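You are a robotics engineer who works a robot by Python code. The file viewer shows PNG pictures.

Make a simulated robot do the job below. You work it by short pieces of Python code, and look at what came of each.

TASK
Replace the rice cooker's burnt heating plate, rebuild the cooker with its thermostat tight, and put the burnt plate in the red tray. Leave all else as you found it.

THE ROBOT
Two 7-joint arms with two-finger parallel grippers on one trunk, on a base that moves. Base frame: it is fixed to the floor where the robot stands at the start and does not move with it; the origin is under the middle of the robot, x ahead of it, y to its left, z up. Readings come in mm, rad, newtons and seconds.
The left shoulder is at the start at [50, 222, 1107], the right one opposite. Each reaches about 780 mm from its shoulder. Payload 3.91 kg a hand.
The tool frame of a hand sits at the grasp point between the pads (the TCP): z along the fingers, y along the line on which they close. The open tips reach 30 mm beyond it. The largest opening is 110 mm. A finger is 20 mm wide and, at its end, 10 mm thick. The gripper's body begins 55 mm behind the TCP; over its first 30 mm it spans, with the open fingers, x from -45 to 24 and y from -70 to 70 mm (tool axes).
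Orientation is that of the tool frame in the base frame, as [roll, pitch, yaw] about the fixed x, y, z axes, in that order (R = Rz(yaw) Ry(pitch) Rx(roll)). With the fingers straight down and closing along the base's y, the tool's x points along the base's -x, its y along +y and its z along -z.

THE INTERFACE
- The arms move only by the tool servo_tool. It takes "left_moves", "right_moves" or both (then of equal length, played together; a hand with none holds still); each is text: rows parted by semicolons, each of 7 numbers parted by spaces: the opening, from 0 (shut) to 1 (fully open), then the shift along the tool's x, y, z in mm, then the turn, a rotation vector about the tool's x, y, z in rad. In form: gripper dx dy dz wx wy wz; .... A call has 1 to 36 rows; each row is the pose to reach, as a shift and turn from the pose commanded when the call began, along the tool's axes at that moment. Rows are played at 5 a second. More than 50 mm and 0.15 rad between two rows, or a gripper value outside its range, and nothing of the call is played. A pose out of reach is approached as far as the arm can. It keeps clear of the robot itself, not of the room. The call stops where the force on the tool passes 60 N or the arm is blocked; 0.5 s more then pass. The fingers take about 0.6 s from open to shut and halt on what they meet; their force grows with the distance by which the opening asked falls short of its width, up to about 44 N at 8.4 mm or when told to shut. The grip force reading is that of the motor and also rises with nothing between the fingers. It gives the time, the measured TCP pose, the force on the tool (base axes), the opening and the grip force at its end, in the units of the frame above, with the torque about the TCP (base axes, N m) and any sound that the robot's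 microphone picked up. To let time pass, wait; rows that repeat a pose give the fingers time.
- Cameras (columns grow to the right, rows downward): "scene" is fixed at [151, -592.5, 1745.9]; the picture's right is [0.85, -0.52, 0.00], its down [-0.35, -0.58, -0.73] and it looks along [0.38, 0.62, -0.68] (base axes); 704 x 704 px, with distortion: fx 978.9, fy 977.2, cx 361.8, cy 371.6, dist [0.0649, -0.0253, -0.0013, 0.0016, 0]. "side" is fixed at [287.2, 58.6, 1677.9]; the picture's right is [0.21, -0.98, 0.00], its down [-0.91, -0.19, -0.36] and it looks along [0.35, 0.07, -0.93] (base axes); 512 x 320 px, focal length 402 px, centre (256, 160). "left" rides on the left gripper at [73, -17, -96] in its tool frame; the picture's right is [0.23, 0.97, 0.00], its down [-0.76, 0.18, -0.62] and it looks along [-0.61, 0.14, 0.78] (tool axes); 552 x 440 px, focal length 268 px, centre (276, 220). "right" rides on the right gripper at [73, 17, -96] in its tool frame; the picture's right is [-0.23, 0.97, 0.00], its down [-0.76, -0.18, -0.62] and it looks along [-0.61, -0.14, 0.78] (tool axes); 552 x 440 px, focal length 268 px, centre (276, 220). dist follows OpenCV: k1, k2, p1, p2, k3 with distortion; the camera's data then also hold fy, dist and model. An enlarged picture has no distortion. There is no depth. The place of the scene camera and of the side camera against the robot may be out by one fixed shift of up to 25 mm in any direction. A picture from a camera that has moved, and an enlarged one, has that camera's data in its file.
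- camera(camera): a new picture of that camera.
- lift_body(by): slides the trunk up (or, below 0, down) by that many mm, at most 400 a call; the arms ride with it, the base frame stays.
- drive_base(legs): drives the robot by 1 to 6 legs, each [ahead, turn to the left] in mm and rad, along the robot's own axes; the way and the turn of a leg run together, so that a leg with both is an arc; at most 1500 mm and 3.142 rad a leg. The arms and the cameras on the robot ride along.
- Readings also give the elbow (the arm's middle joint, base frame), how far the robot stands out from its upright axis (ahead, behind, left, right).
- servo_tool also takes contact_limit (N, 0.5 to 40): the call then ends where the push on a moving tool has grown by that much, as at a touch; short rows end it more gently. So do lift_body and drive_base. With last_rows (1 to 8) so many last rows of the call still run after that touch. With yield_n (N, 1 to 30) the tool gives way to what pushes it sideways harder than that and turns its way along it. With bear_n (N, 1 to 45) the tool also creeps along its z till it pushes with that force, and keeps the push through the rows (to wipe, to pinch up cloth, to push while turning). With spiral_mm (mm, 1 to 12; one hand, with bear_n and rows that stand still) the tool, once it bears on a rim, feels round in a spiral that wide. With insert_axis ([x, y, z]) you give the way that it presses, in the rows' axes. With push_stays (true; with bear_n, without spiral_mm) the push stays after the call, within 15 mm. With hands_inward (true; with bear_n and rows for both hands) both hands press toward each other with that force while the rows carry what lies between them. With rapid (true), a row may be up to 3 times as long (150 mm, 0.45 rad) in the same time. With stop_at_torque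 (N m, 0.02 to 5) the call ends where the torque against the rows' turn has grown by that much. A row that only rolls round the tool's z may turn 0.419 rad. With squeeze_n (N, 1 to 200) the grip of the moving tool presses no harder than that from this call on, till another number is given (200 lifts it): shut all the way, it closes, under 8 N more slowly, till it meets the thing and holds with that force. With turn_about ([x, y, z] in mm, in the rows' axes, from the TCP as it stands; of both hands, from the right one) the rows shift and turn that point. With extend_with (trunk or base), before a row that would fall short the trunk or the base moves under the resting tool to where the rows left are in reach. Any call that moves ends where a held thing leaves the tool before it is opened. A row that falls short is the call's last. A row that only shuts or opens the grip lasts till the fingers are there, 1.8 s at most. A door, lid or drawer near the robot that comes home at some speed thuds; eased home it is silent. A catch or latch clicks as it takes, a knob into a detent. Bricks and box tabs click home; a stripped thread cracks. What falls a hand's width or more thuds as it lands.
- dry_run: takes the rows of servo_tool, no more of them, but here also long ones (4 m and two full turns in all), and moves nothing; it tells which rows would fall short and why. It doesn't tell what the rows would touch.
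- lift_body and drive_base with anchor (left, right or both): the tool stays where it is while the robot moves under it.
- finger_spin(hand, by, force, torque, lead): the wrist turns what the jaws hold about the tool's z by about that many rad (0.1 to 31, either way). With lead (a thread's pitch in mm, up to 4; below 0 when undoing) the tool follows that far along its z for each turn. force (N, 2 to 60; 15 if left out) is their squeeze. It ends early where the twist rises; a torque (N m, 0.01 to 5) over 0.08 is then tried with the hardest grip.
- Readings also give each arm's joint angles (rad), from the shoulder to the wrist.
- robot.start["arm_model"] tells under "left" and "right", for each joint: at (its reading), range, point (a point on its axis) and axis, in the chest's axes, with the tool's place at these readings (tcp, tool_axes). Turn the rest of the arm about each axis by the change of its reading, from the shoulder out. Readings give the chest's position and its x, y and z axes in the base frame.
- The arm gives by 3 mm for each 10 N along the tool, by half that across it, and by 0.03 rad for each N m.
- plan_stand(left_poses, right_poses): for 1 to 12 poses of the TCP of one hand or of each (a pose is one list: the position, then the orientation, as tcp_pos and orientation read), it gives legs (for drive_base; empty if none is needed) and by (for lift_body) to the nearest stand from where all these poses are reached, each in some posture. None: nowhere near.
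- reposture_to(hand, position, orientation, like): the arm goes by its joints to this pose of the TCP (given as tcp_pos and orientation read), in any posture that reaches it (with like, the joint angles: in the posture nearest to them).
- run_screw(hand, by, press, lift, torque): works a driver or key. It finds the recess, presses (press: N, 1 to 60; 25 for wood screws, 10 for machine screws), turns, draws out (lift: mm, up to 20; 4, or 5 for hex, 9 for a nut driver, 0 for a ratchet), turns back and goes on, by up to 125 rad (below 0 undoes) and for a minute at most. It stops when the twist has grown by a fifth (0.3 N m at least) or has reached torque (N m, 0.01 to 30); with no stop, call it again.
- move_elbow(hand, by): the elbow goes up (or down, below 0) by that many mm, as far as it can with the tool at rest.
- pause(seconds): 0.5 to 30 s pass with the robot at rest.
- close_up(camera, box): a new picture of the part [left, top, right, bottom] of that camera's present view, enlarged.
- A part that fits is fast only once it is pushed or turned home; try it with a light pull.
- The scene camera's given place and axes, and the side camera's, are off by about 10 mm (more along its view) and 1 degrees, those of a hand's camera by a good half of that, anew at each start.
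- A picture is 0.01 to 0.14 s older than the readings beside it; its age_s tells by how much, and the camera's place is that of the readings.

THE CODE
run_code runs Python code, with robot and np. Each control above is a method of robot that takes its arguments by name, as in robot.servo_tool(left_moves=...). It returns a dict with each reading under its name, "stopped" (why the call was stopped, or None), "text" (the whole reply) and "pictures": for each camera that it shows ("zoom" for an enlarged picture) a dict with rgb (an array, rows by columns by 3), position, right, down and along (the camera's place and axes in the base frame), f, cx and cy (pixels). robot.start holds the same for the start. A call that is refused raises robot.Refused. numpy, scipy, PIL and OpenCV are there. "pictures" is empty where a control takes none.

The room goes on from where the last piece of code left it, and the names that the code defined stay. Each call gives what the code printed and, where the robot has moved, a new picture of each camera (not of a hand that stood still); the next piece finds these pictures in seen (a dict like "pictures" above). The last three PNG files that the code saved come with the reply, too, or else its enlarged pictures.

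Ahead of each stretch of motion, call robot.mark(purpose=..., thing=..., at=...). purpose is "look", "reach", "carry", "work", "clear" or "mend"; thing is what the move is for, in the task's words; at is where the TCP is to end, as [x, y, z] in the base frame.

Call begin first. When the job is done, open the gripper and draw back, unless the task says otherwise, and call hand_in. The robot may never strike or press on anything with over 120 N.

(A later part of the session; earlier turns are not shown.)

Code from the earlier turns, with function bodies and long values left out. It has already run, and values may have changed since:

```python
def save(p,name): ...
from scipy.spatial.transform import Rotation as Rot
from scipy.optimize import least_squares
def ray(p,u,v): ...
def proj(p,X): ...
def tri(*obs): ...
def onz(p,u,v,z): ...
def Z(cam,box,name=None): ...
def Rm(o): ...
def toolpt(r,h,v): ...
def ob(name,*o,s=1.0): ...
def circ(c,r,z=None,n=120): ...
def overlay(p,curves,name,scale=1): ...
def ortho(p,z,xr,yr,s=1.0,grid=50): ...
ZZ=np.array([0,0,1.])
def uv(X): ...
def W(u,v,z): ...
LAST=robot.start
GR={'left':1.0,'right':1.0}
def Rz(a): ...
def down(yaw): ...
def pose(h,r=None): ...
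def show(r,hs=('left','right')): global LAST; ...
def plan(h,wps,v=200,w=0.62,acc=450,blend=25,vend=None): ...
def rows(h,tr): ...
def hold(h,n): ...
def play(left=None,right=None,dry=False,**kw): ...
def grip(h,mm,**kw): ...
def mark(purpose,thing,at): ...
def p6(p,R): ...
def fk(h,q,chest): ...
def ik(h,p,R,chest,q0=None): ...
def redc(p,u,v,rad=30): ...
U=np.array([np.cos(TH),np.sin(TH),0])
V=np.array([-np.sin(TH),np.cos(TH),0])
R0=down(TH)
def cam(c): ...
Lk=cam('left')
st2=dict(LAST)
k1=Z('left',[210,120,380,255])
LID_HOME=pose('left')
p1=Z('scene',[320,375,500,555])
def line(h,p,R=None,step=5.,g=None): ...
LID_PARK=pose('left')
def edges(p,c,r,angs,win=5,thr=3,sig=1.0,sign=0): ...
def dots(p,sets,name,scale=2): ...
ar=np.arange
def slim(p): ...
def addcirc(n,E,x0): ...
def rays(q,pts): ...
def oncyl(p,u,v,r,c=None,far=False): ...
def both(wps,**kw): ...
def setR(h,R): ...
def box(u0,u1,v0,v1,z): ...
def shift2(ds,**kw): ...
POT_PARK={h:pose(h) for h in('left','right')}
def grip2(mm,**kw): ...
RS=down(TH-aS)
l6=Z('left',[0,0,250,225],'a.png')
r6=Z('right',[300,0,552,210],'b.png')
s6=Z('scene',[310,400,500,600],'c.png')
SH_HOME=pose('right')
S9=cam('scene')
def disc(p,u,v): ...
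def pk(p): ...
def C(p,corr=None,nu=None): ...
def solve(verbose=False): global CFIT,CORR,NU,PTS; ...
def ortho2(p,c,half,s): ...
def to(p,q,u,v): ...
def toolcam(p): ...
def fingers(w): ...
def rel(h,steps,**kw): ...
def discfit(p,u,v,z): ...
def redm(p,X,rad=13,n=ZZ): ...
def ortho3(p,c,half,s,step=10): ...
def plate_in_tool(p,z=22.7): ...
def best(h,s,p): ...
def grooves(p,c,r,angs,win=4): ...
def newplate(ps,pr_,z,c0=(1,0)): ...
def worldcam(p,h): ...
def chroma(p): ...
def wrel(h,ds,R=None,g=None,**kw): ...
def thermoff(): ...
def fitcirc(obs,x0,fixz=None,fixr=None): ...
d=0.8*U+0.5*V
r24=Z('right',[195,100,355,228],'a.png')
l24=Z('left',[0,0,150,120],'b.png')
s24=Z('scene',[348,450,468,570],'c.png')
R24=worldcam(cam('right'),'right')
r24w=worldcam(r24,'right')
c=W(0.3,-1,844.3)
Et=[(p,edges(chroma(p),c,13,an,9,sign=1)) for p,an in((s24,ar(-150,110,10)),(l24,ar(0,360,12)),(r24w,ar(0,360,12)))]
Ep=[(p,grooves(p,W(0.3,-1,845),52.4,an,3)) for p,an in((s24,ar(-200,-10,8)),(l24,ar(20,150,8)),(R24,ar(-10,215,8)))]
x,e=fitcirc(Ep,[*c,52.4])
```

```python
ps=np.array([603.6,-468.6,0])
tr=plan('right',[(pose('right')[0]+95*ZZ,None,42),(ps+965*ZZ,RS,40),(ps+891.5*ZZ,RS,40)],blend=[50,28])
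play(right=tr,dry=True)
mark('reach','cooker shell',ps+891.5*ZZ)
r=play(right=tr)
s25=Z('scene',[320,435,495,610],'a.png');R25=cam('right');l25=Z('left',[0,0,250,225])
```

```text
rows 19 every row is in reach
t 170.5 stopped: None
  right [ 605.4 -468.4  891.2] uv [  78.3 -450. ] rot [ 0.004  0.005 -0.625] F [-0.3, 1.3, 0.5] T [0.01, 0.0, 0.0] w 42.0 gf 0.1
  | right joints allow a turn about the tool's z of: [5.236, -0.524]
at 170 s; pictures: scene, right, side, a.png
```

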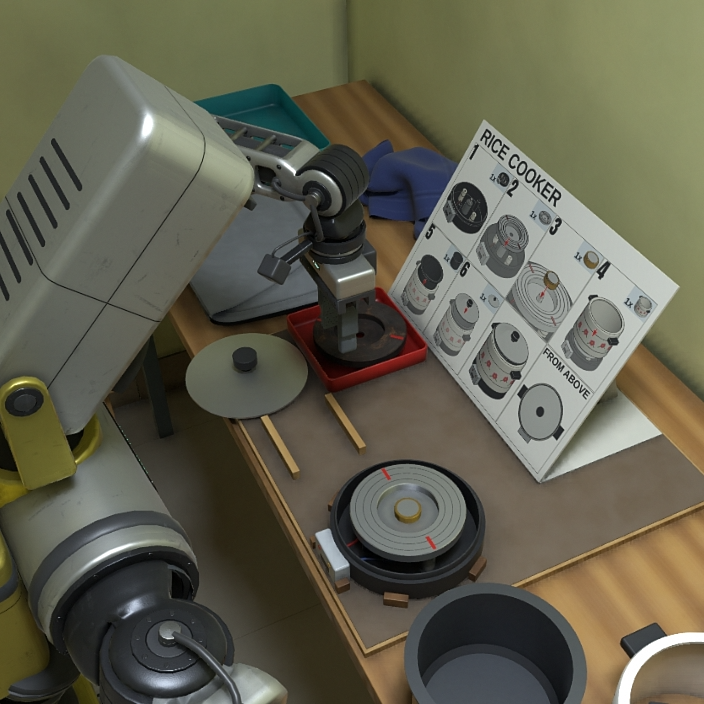

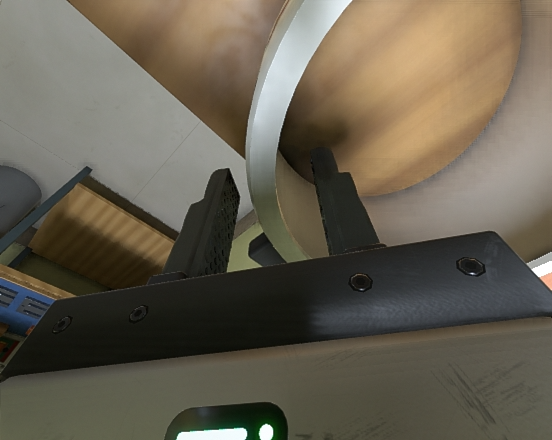

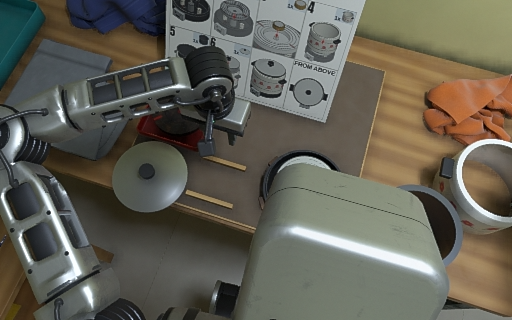

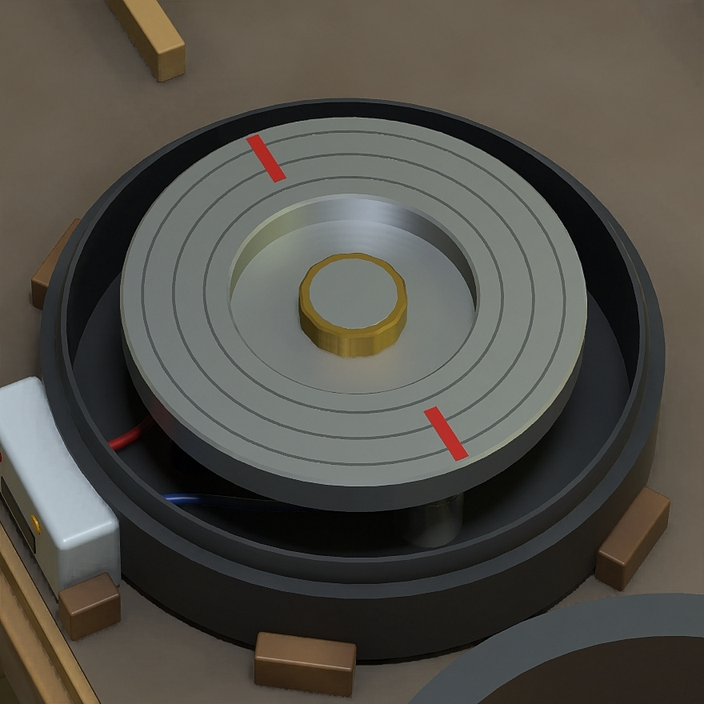

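```python
r=rel('right',[(0,0.7,-1.3,0)],squeeze_n=200)
assert 8<r['right_width']<18
R26=cam('right')
setR('right',RS)
ph=SH_HOME[0]+0.1*U-1.0*V
p=pose('right')[0]
tr=plan('right',[([p[0],p[1],ph[2]+88],RS,None),(ph+88*ZZ,RS,None),(ph+20*ZZ,RS,None)],v=180,acc=350,blend=[28,30])
play(right=tr,dry=True)
mark('carry','cooker shell',ph)
r=play(right=tr)
st27=dict(LAST);R27=cam('right');L27=cam('left');s27=Z('scene',[310,400,500,600],'a.png');l27=Z('left',[0,0,250,225],'b.png');r27=Z('right',[300,0,552,210],'c.png')
```

```text
t 171.1 stopped: None
  right [ 603.8 -468.4  892.4] uv [  76.7 -450.2] rot [ 0.002  0.005 -0.62 ] F [0.4, -0.5, 1.5] T [-0.14, 0.06, 0.09] w 11.3 gf 44.6
  | right joints allow a turn about the tool's z of: [5.236, -0.524]
rows 20 every row is in reach
t 175.8 stopped: None
  right [523.  -82.5 957.3] uv [-43.7 -74.8] rot [-0.001  0.006 -0.621] F [0.9, -0.2, -4.1] T [-0.24, 0.21, -0.01] w 11.2 gf 43.9
  | right joints allow a turn about the tool's z of: [4.014, -1.92]
at 176 s; pictures: scene, right, side, a.png, b.png, c.png
```

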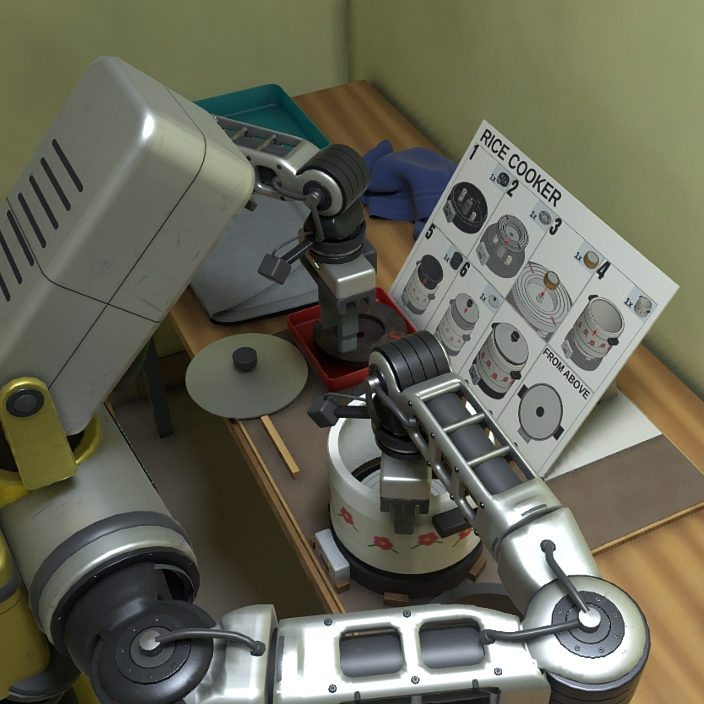

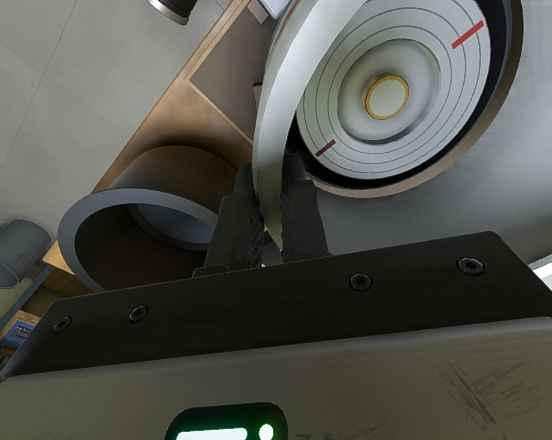

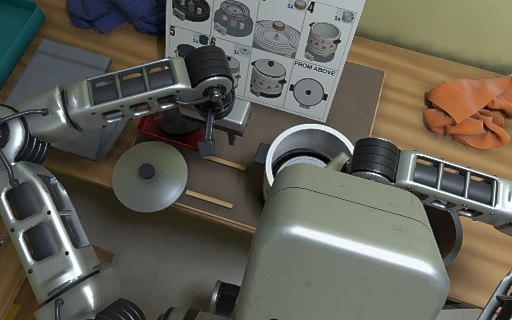

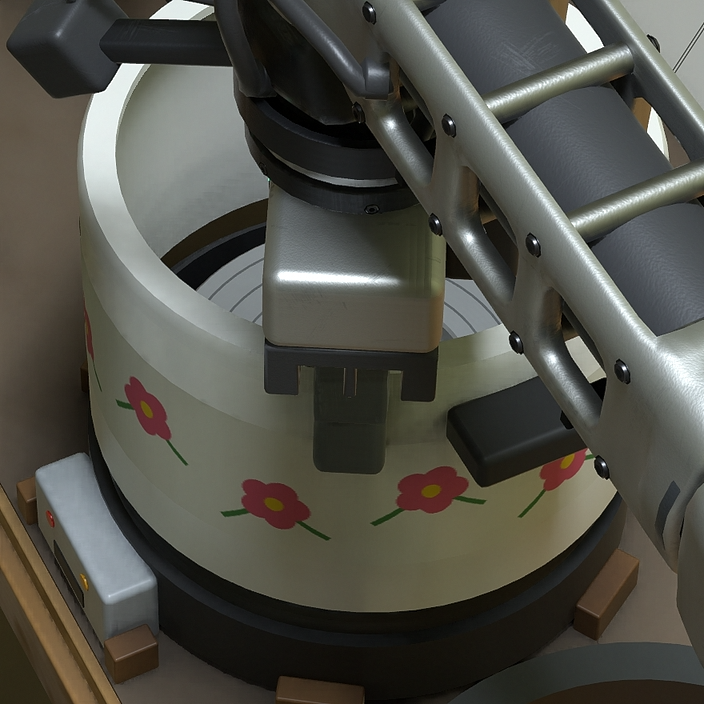

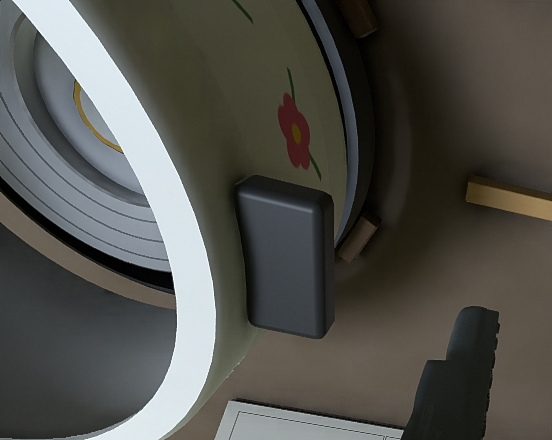

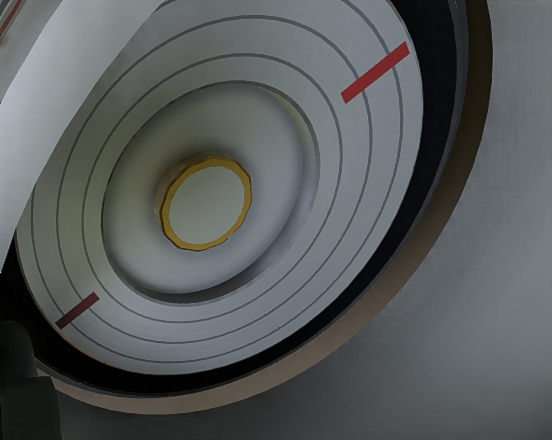

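```python
PC=W(0.1,-0.8,845)
def shifted(p,d): q=dict(p);q['position']=np.array(p['position'])+d;return q
def refix(p,an,r=52.4,c=None,fixz=None):
    c=PC if c is None else c
    x,e=fitcirc([(p,grooves(p,c,r,an,3))],[*c,r],fixr=r,fixz=fixz);print(p['cam'],'bias',(x[:3]-c).round(1),np.median(abs(e)));return c-x[:3]
dl=refix(l25,ar(-40,150,6),fixz=845);dr=refix(r27,ar(-100,120,6))
print(np.allclose(l25['position'],l27['position']))
def shellfit(s,l,r_,z,name=None):
    c=W(0,-1,z)
    Es=edges(s,c,92.8,np.r_[ar(170,290,6)],9,sign=-1);El=edges(l,c,92.8,ar(62,135,5),6,sign=-1)
    x,e=fitcirc([(s,Es),(l,El)],[*c,92.8]);print('bottom outer',uv(x[:3]),x[3],np.median(abs(e)))
    Er=edges(r_,c,89.5,ar(-75,75,6),8)
    if name: dots(s,[Es],'a.png',1);dots(l,[El],'b.png',1);dots(r_,[Er],'c.png',1)
    return Es,El,Er
a=shellfit(s6,l6,r6,829);b=shellfit(s27,shifted(l27,dl),shifted(r27,dr),848,'x')
for (s,l,r_),E,z in(((s6,l6,r6),a,829),((s27,shifted(l27,dl),shifted(r27,dr)),b,848)):
    x,e=fitcirc([(s,E[0]),(l,E[1])],[*W(0,0,z),92.8],fixr=92.8);print('fixed r',uv(x[:3]),np.median(abs(e)))
    x2,e=fitcirc([(r_,E[2])],[*W(0,0,z),89.5],fixz=x[2]);print(' inner',uv(x2[:3]),x2[3],np.median(abs(e)))
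def ang(p,u,v,c): X=oncyl(p,u,v,93,c)-c;return np.arctan2(X@V,X@U).round(4),X[2].round(1)
print(ang(s6,272,541,W(0,0,0)),ang(s6,430,527,W(0,0,0)),ang(s6,146,450,W(0,0,0)));print(ang(s27,274,505,W(0,-2,0)),ang(s27,430,491,W(0,-2,0)),ang(s27,146,409,W(0,-2,0)))
```

```text
left bias [-1.   0.7  0. ] 0.055
right bias [0.3 0.2 1.3] 0.025
False
bottom outer [ -0.4  -0.4 825.5] 91.9 0.03
bottom outer [  1.3  -1.1 843.6] 92.2 0.03
fixed r [ -0.4  -0.8 827.4] 0.11
 inner [ -4.4  -4.7 827.4] 94.6 0.47
fixed r [  1.3  -1.3 844.9] 0.09
 inner [  0.4  -1.5 844.9] 87.1 0.02
(np.float64(-2.3554), np.float64(874.7)) (np.float64(-1.8294), np.float64(886.4)) (np.float64(-2.8663), np.float64(886.5))
(np.float64(-2.3593), np.float64(895.5)) (np.float64(-1.8479), np.float64(907.4)) (np.float64(-2.872), np.float64(908.9))
at 176 s; pictures: a.png, b.png, c.png
```

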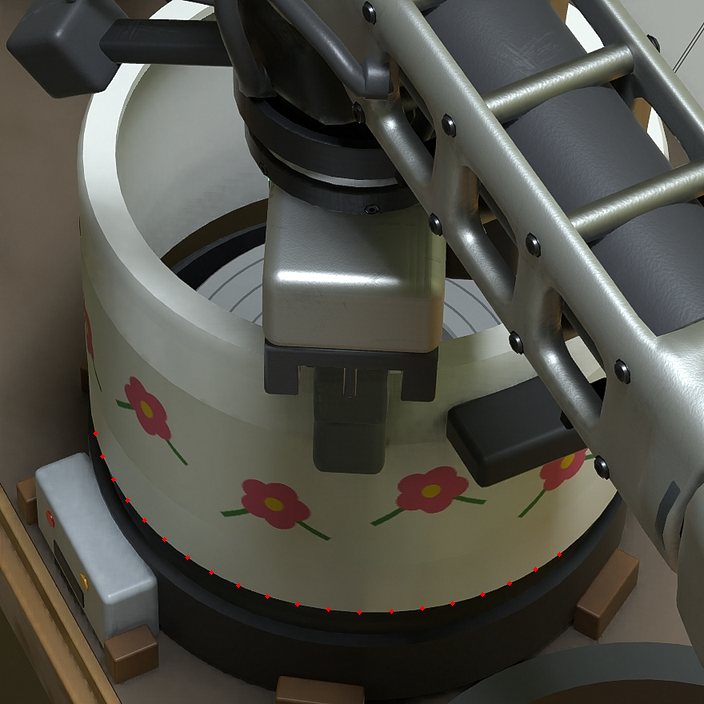

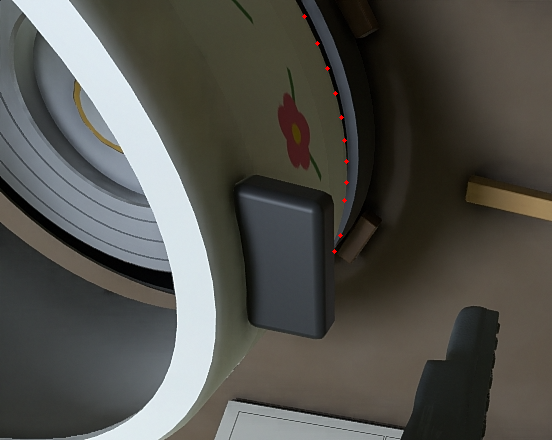

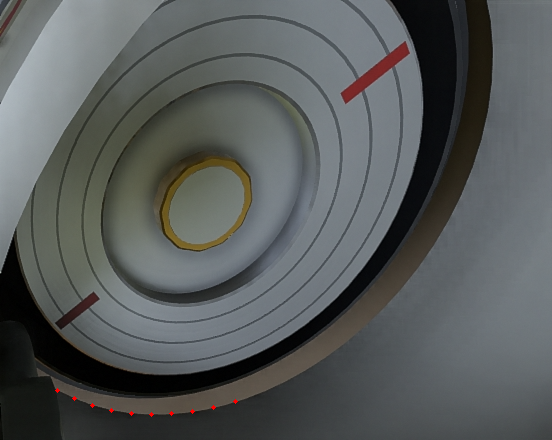

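```python
def like(p,ref,d=0):
    q=dict(p)
    for k in('position','right','down','along'): q[k]=np.array(ref[k])
    q['position']=q['position']+d;return q
def fit3(obs,x0,r=None):
    rr=[ray(C(p),u,v) for p,pts in obs for u,v in pts]
    def f(x):
        n=ZZ+x[4]*U+x[5]*V;n=n/np.linalg.norm(n);R=x[3] if r is None else r
        return [np.linalg.norm(o+d*((x[:3]-o)@n)/(d@n)-x[:3])-R for o,d in rr]+[1e-2*(x[3]-R),x[4]*5,x[5]*5]
    s=least_squares(f,np.r_[x0,0,0],loss='soft_l1',f_scale=0.15,x_scale=[1,1,1,1,.01,.01]);return uv(s.x[:3]),s.x[3:].round(4),np.median(abs(s.fun)).round(2)
l27c=like(l27,l25,dl);r27c=shifted(r27,dr)
Es,El,Er=shellfit(s27,l27c,r27c,845)
Er=edges(r27c,W(0.5,-1.5,844.5),87.3,ar(-75,85,6),8)
print('inner',fitcirc([(r27c,Er)],[*W(0,0,844),87],fixz=844.5)[0],fit3([(r27c,Er)],[*W(0,0,844),87.3],87.3))
print('outer',fit3([(s27,Es),(l27c,El)],[*W(0,0,844),92],92))
for s,l,z in((s6,l6,944),(s27,l27c,963)):
    c=W(0,0,z);E=[(s,edges(s,c,80,ar(130,215,6),10,sign=1)),(l,edges(l,c,80,ar(0,150,6),10,sign=1))]
    print('top',fit3(E,[*c,80]),uv(fitcirc(E,[*c,80])[0][:3]))
```

```text
bottom outer [  1.3  -0.8 842.9] 92.0 0.03
inner [574.7 -14.2 844.5  87.2] (array([  0.5,  -1.6, 844.4]), array([87.3  , -0.002, -0.002]), np.float64(0.03))
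outer (array([  1.3,  -0.9, 842.8]), array([92.   ,  0.001,  0.002]), np.float64(0.03))
top (array([ -0.3,  -0.1, 941.3]), array([79.944,  0.002,  0.003]), np.float64(0.03)) [ -0.3   0.  941.2]
top (array([  2.5,  -4.8, 959.2]), array([82.859,  0.061,  0.019]), np.float64(0.12)) [  1.8  -1.7 960.4]
at 176 s; pictures: none, as the robot has not moved
```

```python
d=-0.9*U+0.2*V
r=wrel('right',[d-k*ZZ for k in(4,8,11,14,17,20,23)],R=RS,contact_limit=8)
st28=dict(LAST);s28=Z('scene',[310,400,500,600],'a.png');l28=Z('left',[0,0,250,225],'b.png');r28=Z('right',[300,0,552,210],'c.png')
_=shellfit(s28,like(l28,l25,dl),r28,826.5+max(0,pose('right')[0][2]-939))
```

```text
t 177.8 stopped: stopped in row 7 (right hand): the force on the tool changed by as much as was asked; the commanded pose now lies on the row's line, as far along as the tool got
  right [521.3 -80.4 937.9] uv [-45.7 -72.9] rot [ 0.001  0.006 -0.621] F [0.3, 0.3, -2.0] T [-0.11, 0.17, -0.03] w 11.2 gf 43.8
  | right joints allow a turn about the tool's z of: [4.014, -1.92]
  | stopped in row 7 (right hand): the force on the tool changed by as much as was asked; the commanded pose now lies on the row's line, as far along as the tool got
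bottom outer [ -0.5  -0.4 825.1] 91.9 0.05
at 178 s; pictures: scene, right, side, a.png, b.png, c.png
```

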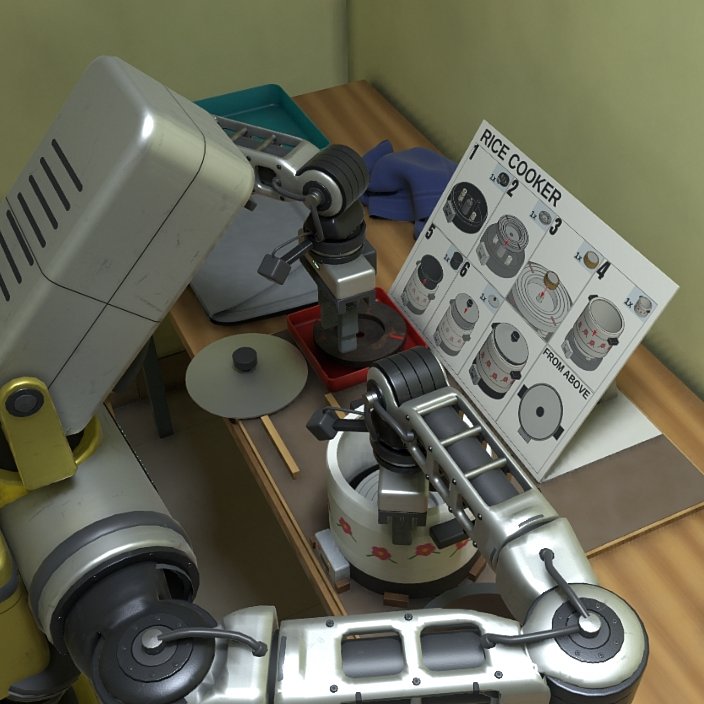

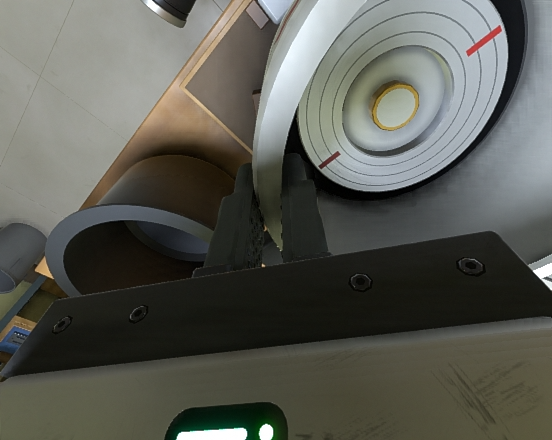

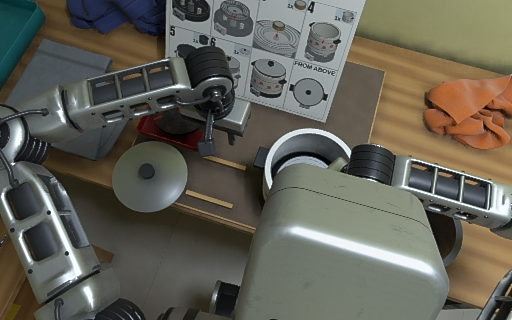

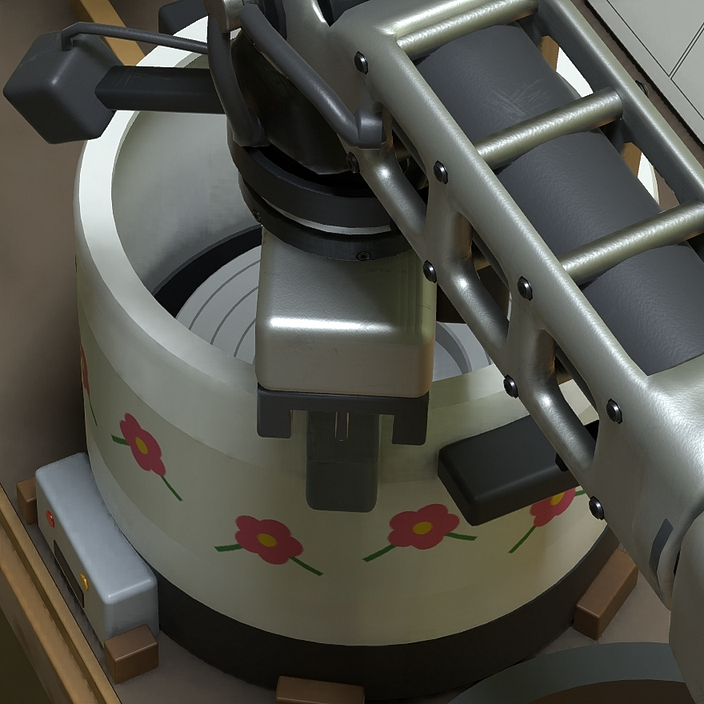

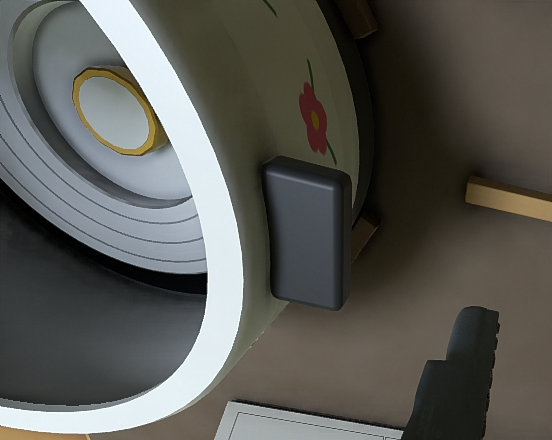

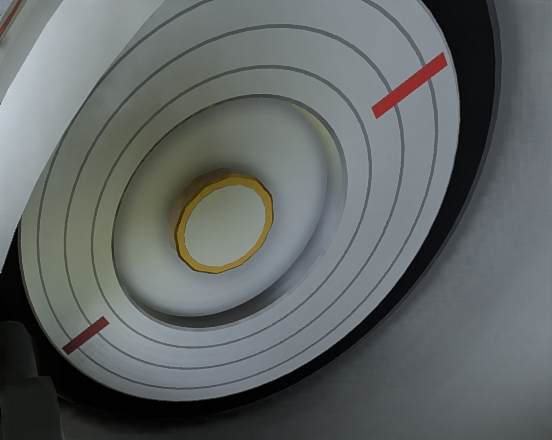

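```python
c=W(-29,-234,888.6);E=edges(S9,c,75,np.r_[ar(-50,170,8)],5);x,e=fitcirc([(S9,E)],[*c,75],fixz=888.6);print('pot',uv(x[:3]),x[3],np.median(abs(e)))
print([uv(POT_PARK[h][0]) for h in POT_PARK])
pc=(POT_PARK['left'][0]+POT_PARK['right'][0])/4+x[:3]/2;pc[2]=0;print(uv(pc))
mark('clear','cooker shell',pose('right')[0]+55*ZZ)
r=grip('right',34)
setR('right',RS);setR('left',R0)
tr=plan('right',[(pose('right')[0]+62*ZZ,RS,34),(pc-81*V+975*ZZ,R0,30),(pc-81*V+911*ZZ,R0,30)],blend=[22,30],v=170)
tl=plan('left',[(pc+81*V+997*ZZ,R0,27),(pc+81*V+911*ZZ,R0,27)],blend=30,v=180)
tl=hold('left',1)+tl
print(len(tl),len(tr),min(np.linalg.norm((a[0]-b[0])[:2]) for a,b in zip(tl+[tl[-1]]*9,tr+[tr[-1]]*9)))
play(tl,tr,dry=True)
mark('reach','inner pot',pc-81*V+911*ZZ)
r=play(tl,tr)
```

```text
pot [ -27.8 -233.2  888.6] 74.8 0.06
[array([ -29.7, -152.4,  911. ]), array([ -29.2, -314.5,  907.5])]
[ -28.6 -233.3    0. ]
t 178.4 stopped: None
  right [521.4 -80.3 938. ] uv [-45.6 -72.8] rot [ 0.001  0.006 -0.621] F [-0.3, 0.2, 0.1] T [-0.02, -0.01, 0.03] w 34.3 gf 0.0
  | right joints allow a turn about the tool's z of: [4.014, -1.92]
16 14 162.0
rows 16 every row is in reach
t 182.0 stopped: None
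  left [ 529.8 -161.8  911.4] uv [ -28.7 -152.9] rot [-0.004 -0.001 -0.1  ] F [0.7, -0.1, -0.1] T [-0.01, 0.01, -0.03] w 26.9 gf 0.0
  right [ 512.9 -322.4  911. ] uv [ -28.9 -314.4] rot [-0.002  0.003 -0.095] F [-0.2, 0.0, 0.2] T [0.0, -0.02, -0.01] w 31.3 gf 0.0
  | left joints allow a turn about the tool's z of: [1.222, -4.189]
  | right joints allow a turn about the tool's z of: [5.236, -0.698]
at 182 s; pictures: scene, right, left, side
```

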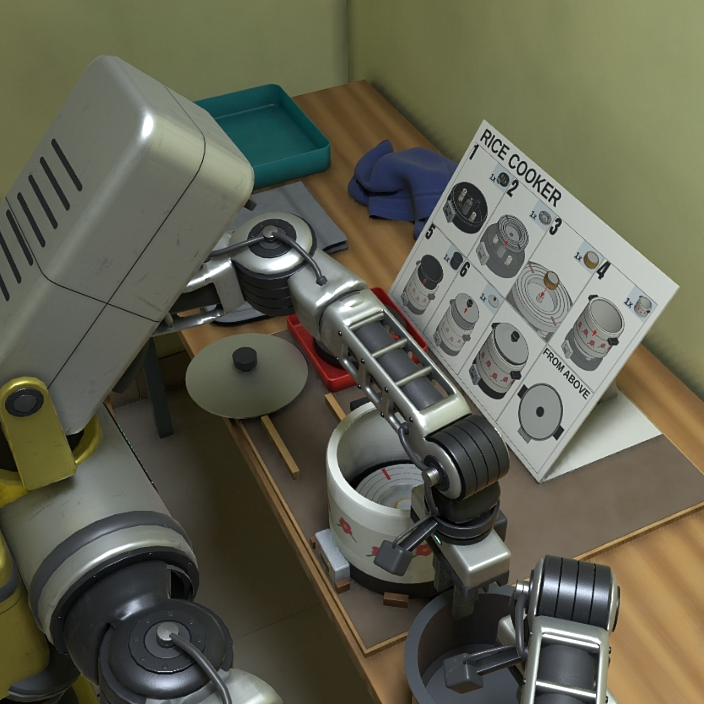

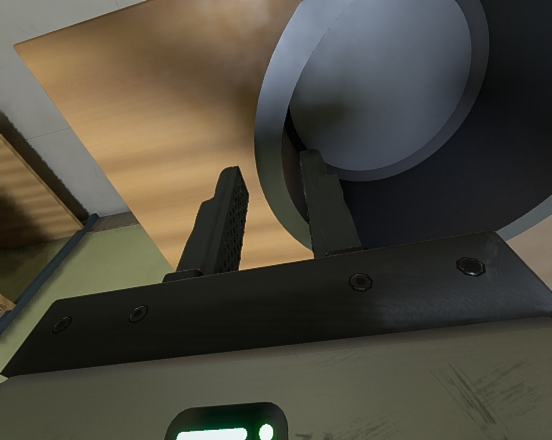

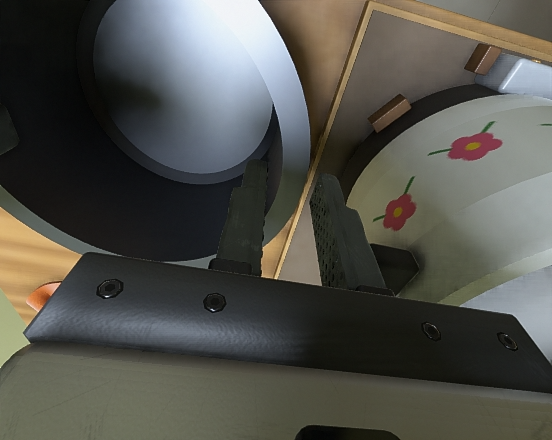

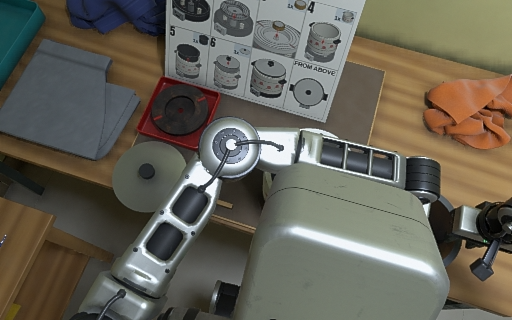

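```python
r=grip2(0,squeeze_n=30)
assert 11<r['left_width']<17 and 11<r['right_width']<17
mid=(pose('left')[0]+pose('right')[0])/2;dP=W(-0.4,-0.8,0)-mid;dP[2]=0
setR('left',down(-0.100)@Rot.from_rotvec([0.002,0,0]).as_matrix());setR('right',down(-0.097))
tl,tr=both([198*ZZ,dP+198*ZZ,dP+170*ZZ],v=150,acc=300,blend=[26,22])
play(tl,tr,dry=True)
mark('carry','inner pot',pose('right')[0]+dP+66*ZZ)
r=play(tl,tr)
st29=dict(LAST);L29=cam('left');R29=cam('right');s29=Z('scene',[300,300,520,600],'a.png');d29=Z('side',[240,90,400,190],'b.png')
```

```text
t 183.2 stopped: None
  left [ 529.5 -162.1  911.3] uv [ -29.  -153.3] rot [-0.007  0.001 -0.102] F [-2.2, -1.3, 0.4] T [-0.08, 0.04, 0.0] w 13.8 gf 28.1
  right [ 513.1 -322.4  911.1] uv [ -28.7 -314.4] rot [ 0.004 -0.001 -0.104] F [1.8, 1.1, 0.2] T [0.04, -0.03, -0.2] w 13.8 gf 28.1
  | left joints allow a turn about the tool's z of: [1.222, -4.189]
  | right joints allow a turn about the tool's z of: [5.236, -0.698]
rows 19 every row is in reach
t 187.5 stopped: None
  left [ 583.2   67.2 1081.9] uv [ 0.6 80.4] rot [-0.012  0.    -0.1  ] F [-2.1, -5.4, -0.6] T [-0.26, -0.07, 0.01] w 13.8 gf 28.2
  right [ 567.6  -94.3 1081.9] uv [  1.8 -81.9] rot [ 0.008  0.002 -0.102] F [1.4, 5.3, -1.6] T [0.25, -0.01, -0.19] w 13.8 gf 27.4
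  | left joints allow a turn about the tool's z of: [1.047, -5.585]
  | right joints allow a turn about the tool's z of: [5.236, -1.222]
at 187 s; pictures: scene, right, left, side, a.png, b.png
```

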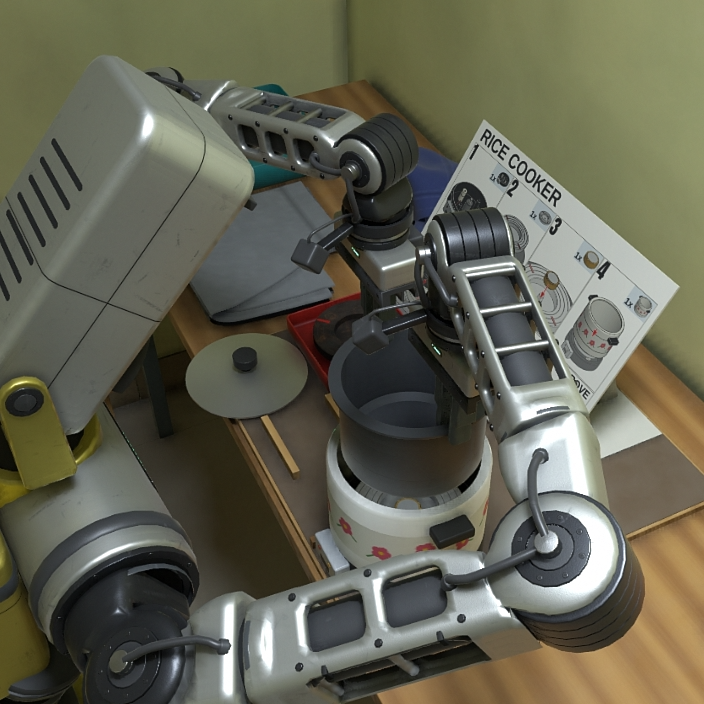

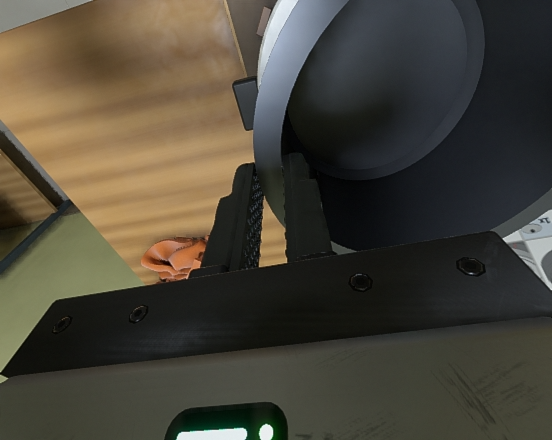

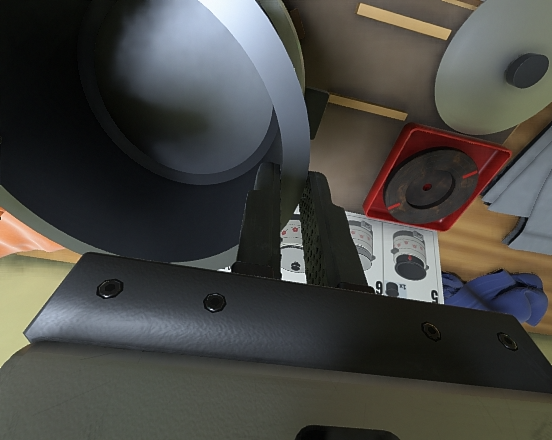

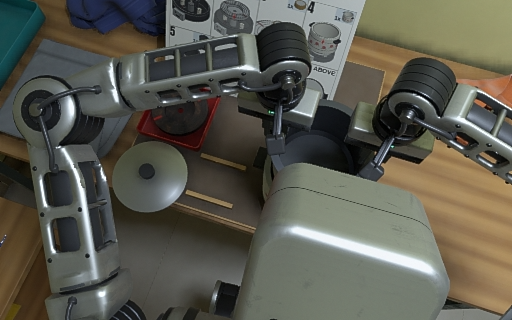

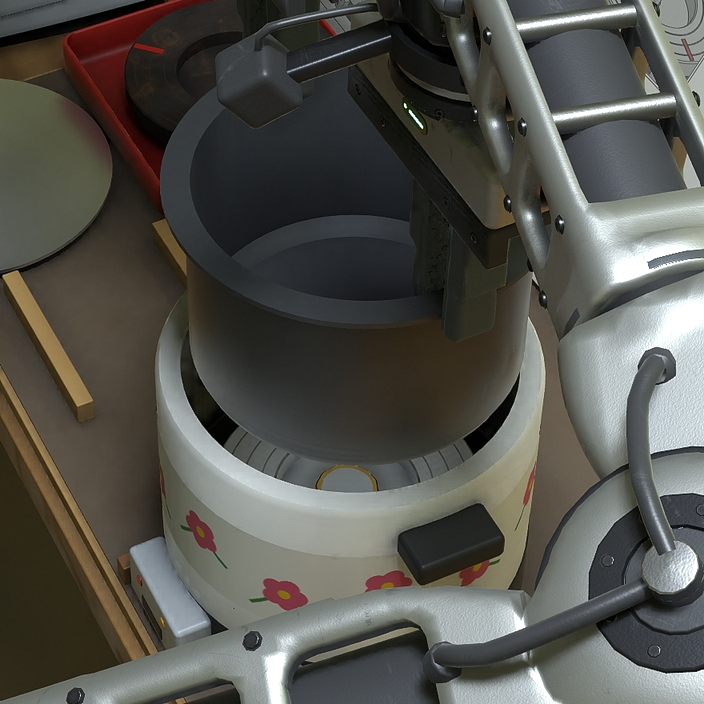

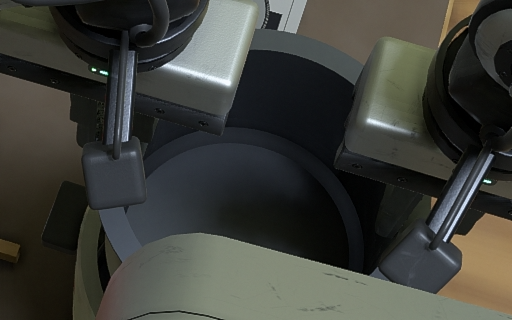

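```python
c=W(1,-0.8,1059.5)
E=[(s29,edges(s29,c,75,ar(130,250,8),6)),(L29,edges(L29,c,75,np.r_[ar(92,170,6),ar(-65,-25,6)],6)),(R29,edges(R29,c,75,ar(-160,-100,6),6))]
f=fit3(E,[*c,74.9],74.9);print(f)
assert abs(f[1][1])<0.02 and abs(f[1][2])<0.02 and np.hypot(f[0][0]-1.2,f[0][1]+.8)<2
d=-1.4*U
r=shift2([d-k*ZZ for k in np.arange(5,112,5)],contact_limit=7)
s30=Z('scene',[320,375,500,555],'a.png')
```

```text
(array([   1.7,   -1.4, 1059.9]), array([74.9  ,  0.013,  0.012]), np.float64(0.11))
t 192.6 stopped: stopped in row 22 (left hand): the force on the tool changed by as much as was asked; the commanded pose now lies on the row's line, as far along as the tool got
  left [580.7  64.8 976.9] uv [-1.6 77.7] rot [-0.009 -0.002 -0.097] F [-0.2, -2.4, 1.1] T [0.01, 0.02, 0.01] w 13.8 gf 28.0
  right [566.  -95.5 976.2] uv [  0.4 -83.2] rot [ 0.005 -0.002 -0.104] F [0.1, 1.2, -0.2] T [0.0, 0.04, 0.0] w 13.8 gf 27.6
  | left joints allow a turn about the tool's z of: [1.047, -5.411]
  | right joints allow a turn about the tool's z of: [5.236, -1.222]
  | stopped in row 22 (left hand): the force on the tool changed by as much as was asked; the commanded pose now lies on the row's line, as far along as the tool got
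at 193 s; pictures: scene, right, left, side, a.png
```

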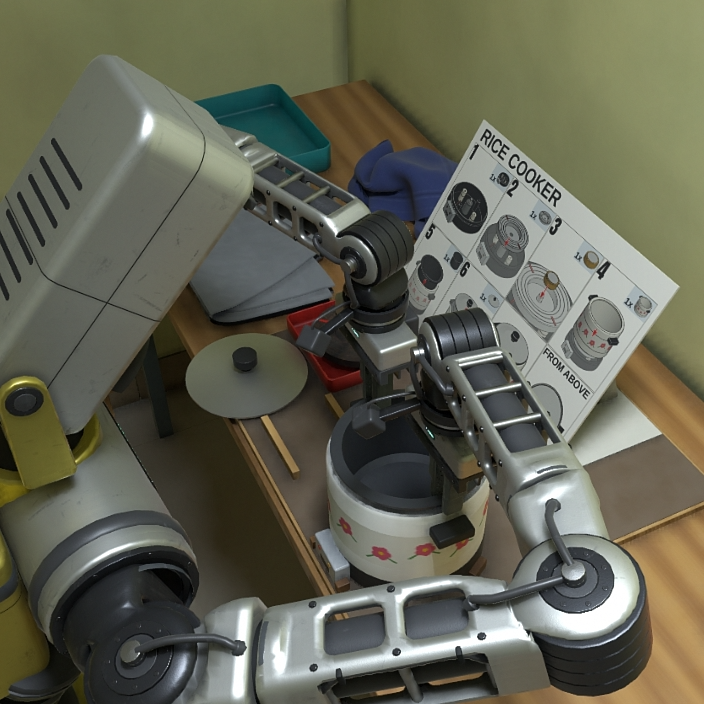

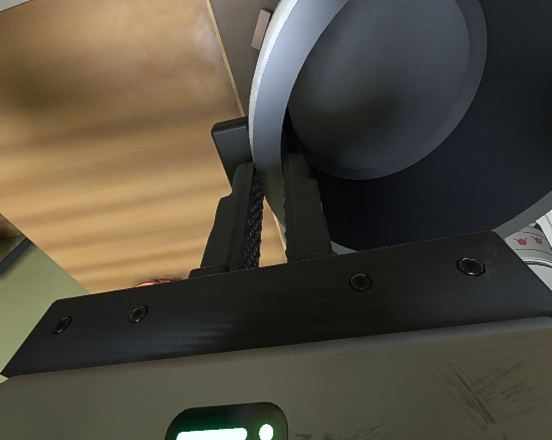

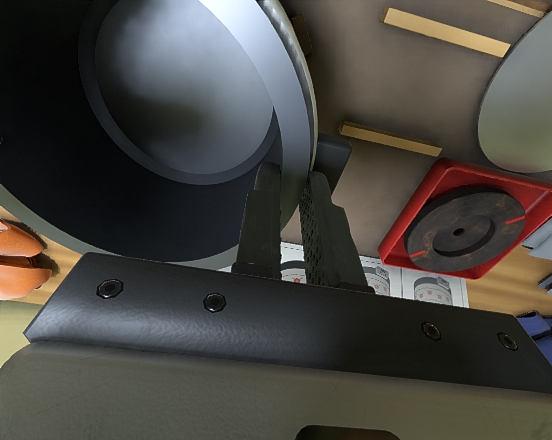

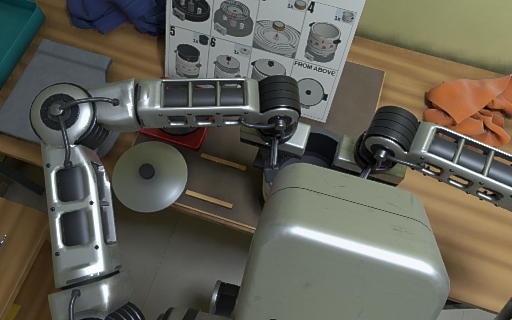

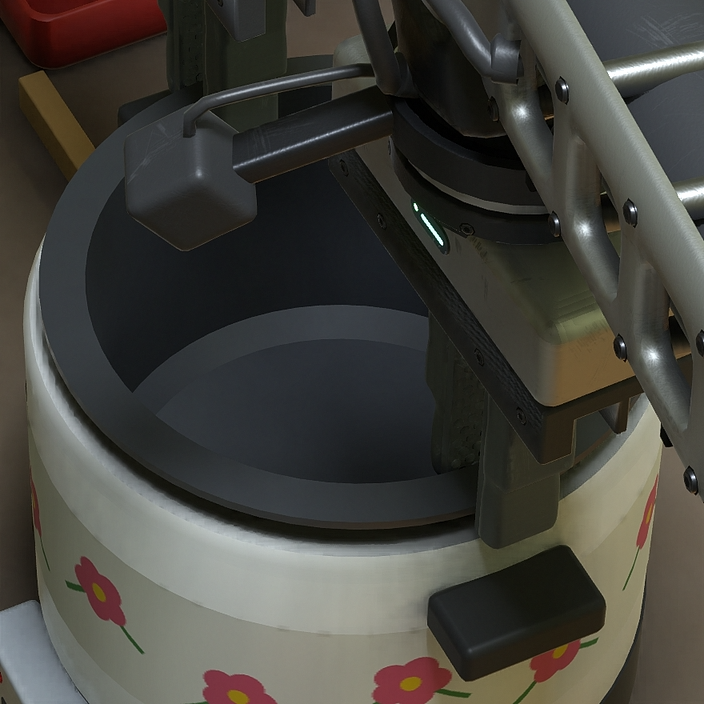

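```python
mark('clear','inner pot',W(20,-240,1035))
r=grip2(32)
setR('left',pose('left')[1]);setR('right',pose('right')[1])
pl=LID_PARK[0].copy()
tl=plan('left',[(pose('left')[0]+42*ZZ,R0,34),(W(-30,200,1000),R0,58),(pl+60*ZZ,R0,58),(pl,R0,58)],blend=[22,45,35])
tr=plan('right',[(pose('right')[0]+50*ZZ,R0,32),(W(20,-240,1035),R0,110)],blend=25,v=150)
play(tl,tr,dry=True)
mark('reach','rice cooker lid',pl)
r=play(tl,tr)
st31=dict(LAST);k31=Z('left',[210,120,380,255],'b.png');s31=Z('scene',[320,375,500,555],'a.png');r31=Z('right',[330,0,552,230])
c=W(0,-2,954.6)
for s in(p1,s31):
    x,e=fitcirc([(s,edges(s,c,75,ar(20,250,8),10))],[*c,75],fixz=954.7);print('pot',uv(x[:3]),x[3],np.median(abs(e)))
for k in(k1,k31):
    q=toolcam(k);c=np.array([0,0,14.3]);x,e=fitcirc([(q,edges(q,c,16.6,ar(110,260,8),14,sign=1))],[*c,16.6],fixz=14.3);print('knob in tool',x,np.median(abs(e)))
```

```text
t 193.1 stopped: None
  left [582.1  67.2 977.3] uv [-0.5 80.3] rot [-0.009 -0.    -0.097] F [0.0, 0.5, -0.5] T [0.0, 0.03, 0.0] w 31.7 gf 0.1
  right [565.9 -95.6 976.2] uv [  0.3 -83.3] rot [ 0.005 -0.002 -0.104] F [-1.0, -0.3, 0.2] T [0.01, 0.05, 0.01] w 31.9 gf 0.0
  | left joints allow a turn about the tool's z of: [1.047, -5.411]
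  | right joints allow a turn about the tool's z of: [5.236, -1.222]
rows 13 every row is in reach
t 196.2 stopped: None
  left [538.5 338.8 849.4] uv [-72.1 345.9] rot [ 0.007  0.    -0.109] F [0.2, -0.3, -0.2] T [-0.01, -0.04, 0.02] w 58.9 gf 0.0
  right [ 569.2 -253.2 1036. ] uv [  19.9 -239.8] rot [-0.008  0.004 -0.096] F [0.1, 0.2, 0.0] T [-0.02, 0.01, -0.02] w 110.0 gf 0.1
  | left joints allow a turn about the tool's z of: [0.349, -5.411]
  | right joints allow a turn about the tool's z of: [5.236, -0.873]
pot [ -0.4  -0.3 954.7] 74.8 0.03
pot [ -0.1  -1.4 954.7] 74.8 0.03
knob in tool [ 1.8  0.1 14.3 16.9] 0.02
knob in tool [ 4.  -1.8 14.3 17.3] 0.01
at 196 s; pictures: scene, right, left, side, b.png, a.png
```

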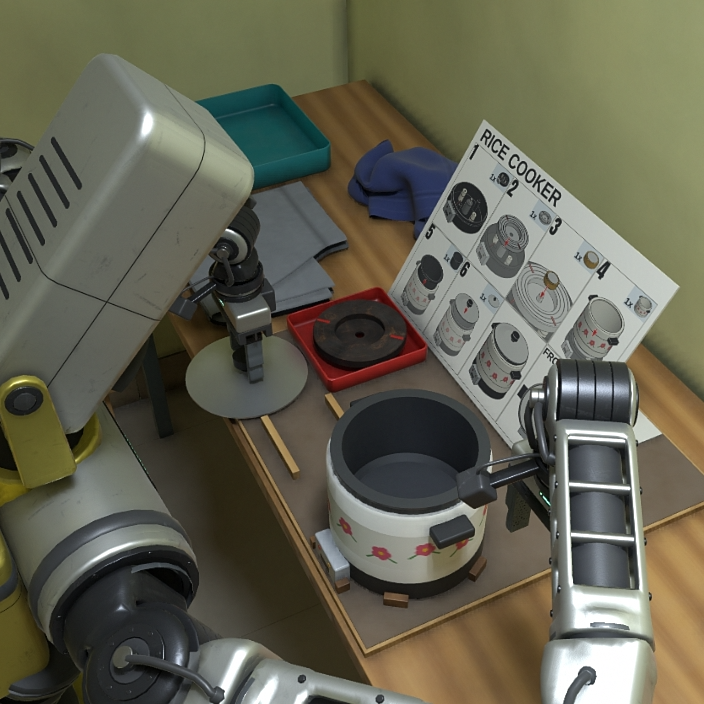

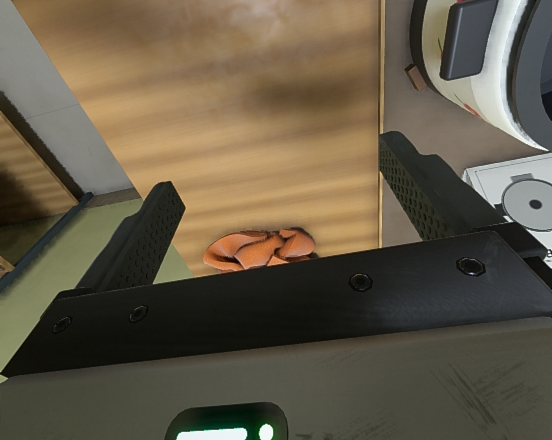

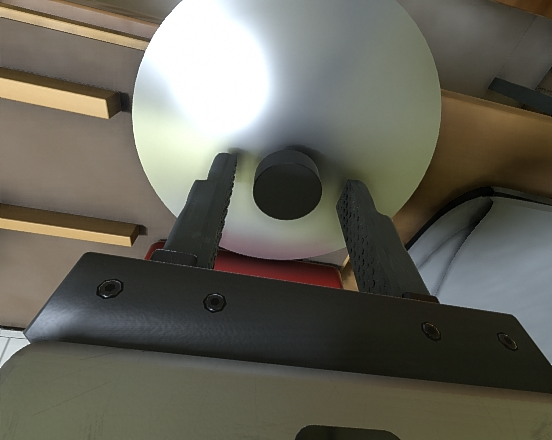

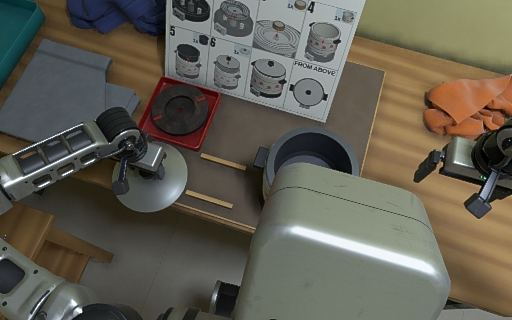

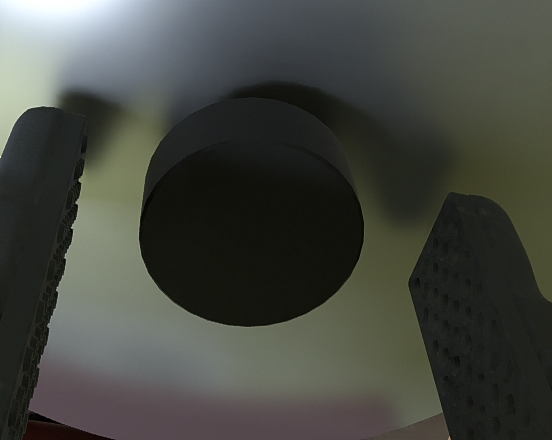

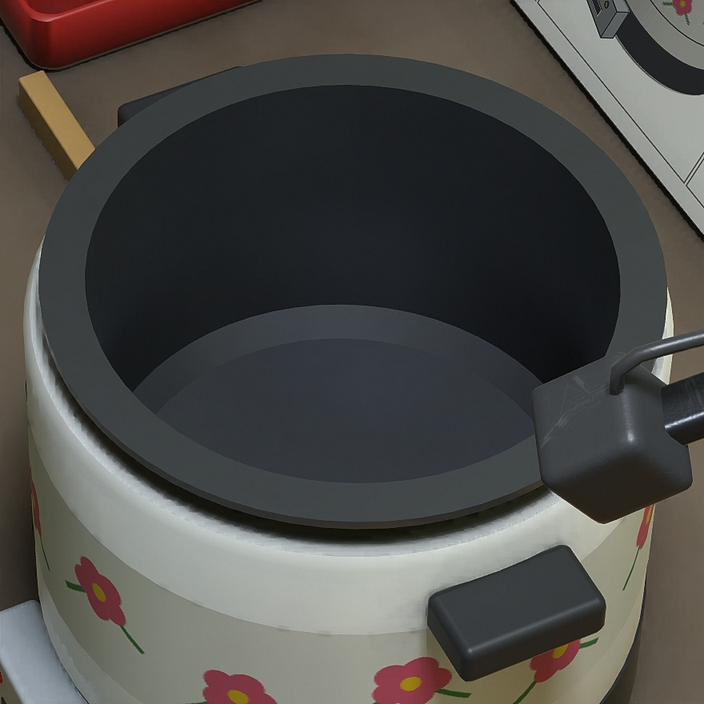

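```python
r=rel('left',[(0,1.5,-1.8,0.5,0.006,0,0)],squeeze_n=30)
assert 28<r['left_width']<38
pl,Rl=pose('left');L32=cam('left')
ph=LID_HOME[0]+0.3*U-1.1*V
tl=plan('left',[(pl+75*ZZ,Rl,None),(W(-50,215,1020),Rl,None),(ph+46*ZZ,Rl,None),(ph+15*ZZ,Rl,None)],blend=[35,50,25],v=190)
play(tl,dry=True)
mark('carry','rice cooker lid',ph)
r=play(tl)
st33=dict(LAST);L33=cam('left');s33=Z('scene',[320,375,500,555],'a.png');r33=Z('right',[330,0,552,230],'b.png');d33=Z('side',[250,110,370,190],'c.png')
pl,Rl=pose('left');pb=best('left',st33,L33);pb0=best('left',st2,Lk);print(uv(pb),uv(pb0))
for k in(Lk,L33):
    q=toolcam(k);c=np.array([1,0,49.5]);x,e=fitcirc([(q,edges(q,c,86,np.r_[ar(-150,-40,6),ar(100,130,6),ar(165,200,6)],5))],[*c,86],fixz=49.5);print('lid in tool',x,np.median(abs(e)))
```

```text
t 197.3 stopped: None
  left [536.2 335.8 849.9] uv [-74.  342.6] rot [ 0.003  0.002 -0.11 ] F [0.1, -0.1, -0.3] T [-0.03, 0.02, 0.04] w 33.2 gf 30.0
  | left joints allow a turn about the tool's z of: [0.349, -5.411]
rows 16 every row is in reach
t 201.0 stopped: None
  left [ 573.6  -14.2 1019.2] uv [-0.5 -1.6] rot [ 0.003  0.002 -0.11 ] F [0.0, 0.3, -1.6] T [-0.01, -0.01, 0.03] w 32.9 gf 29.0
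  | left joints allow a turn about the tool's z of: [1.047, -5.585]
[  -0.3   -1.2 1020.2] [   0.9   -0.1 1005.9]
lid in tool [ 2.4 -0.8 49.5 85.8] 0.12
lid in tool [ 1.7 -0.4 49.5 85.1] 0.04
at 201 s; pictures: scene, left, side, a.png, b.png, c.png
```

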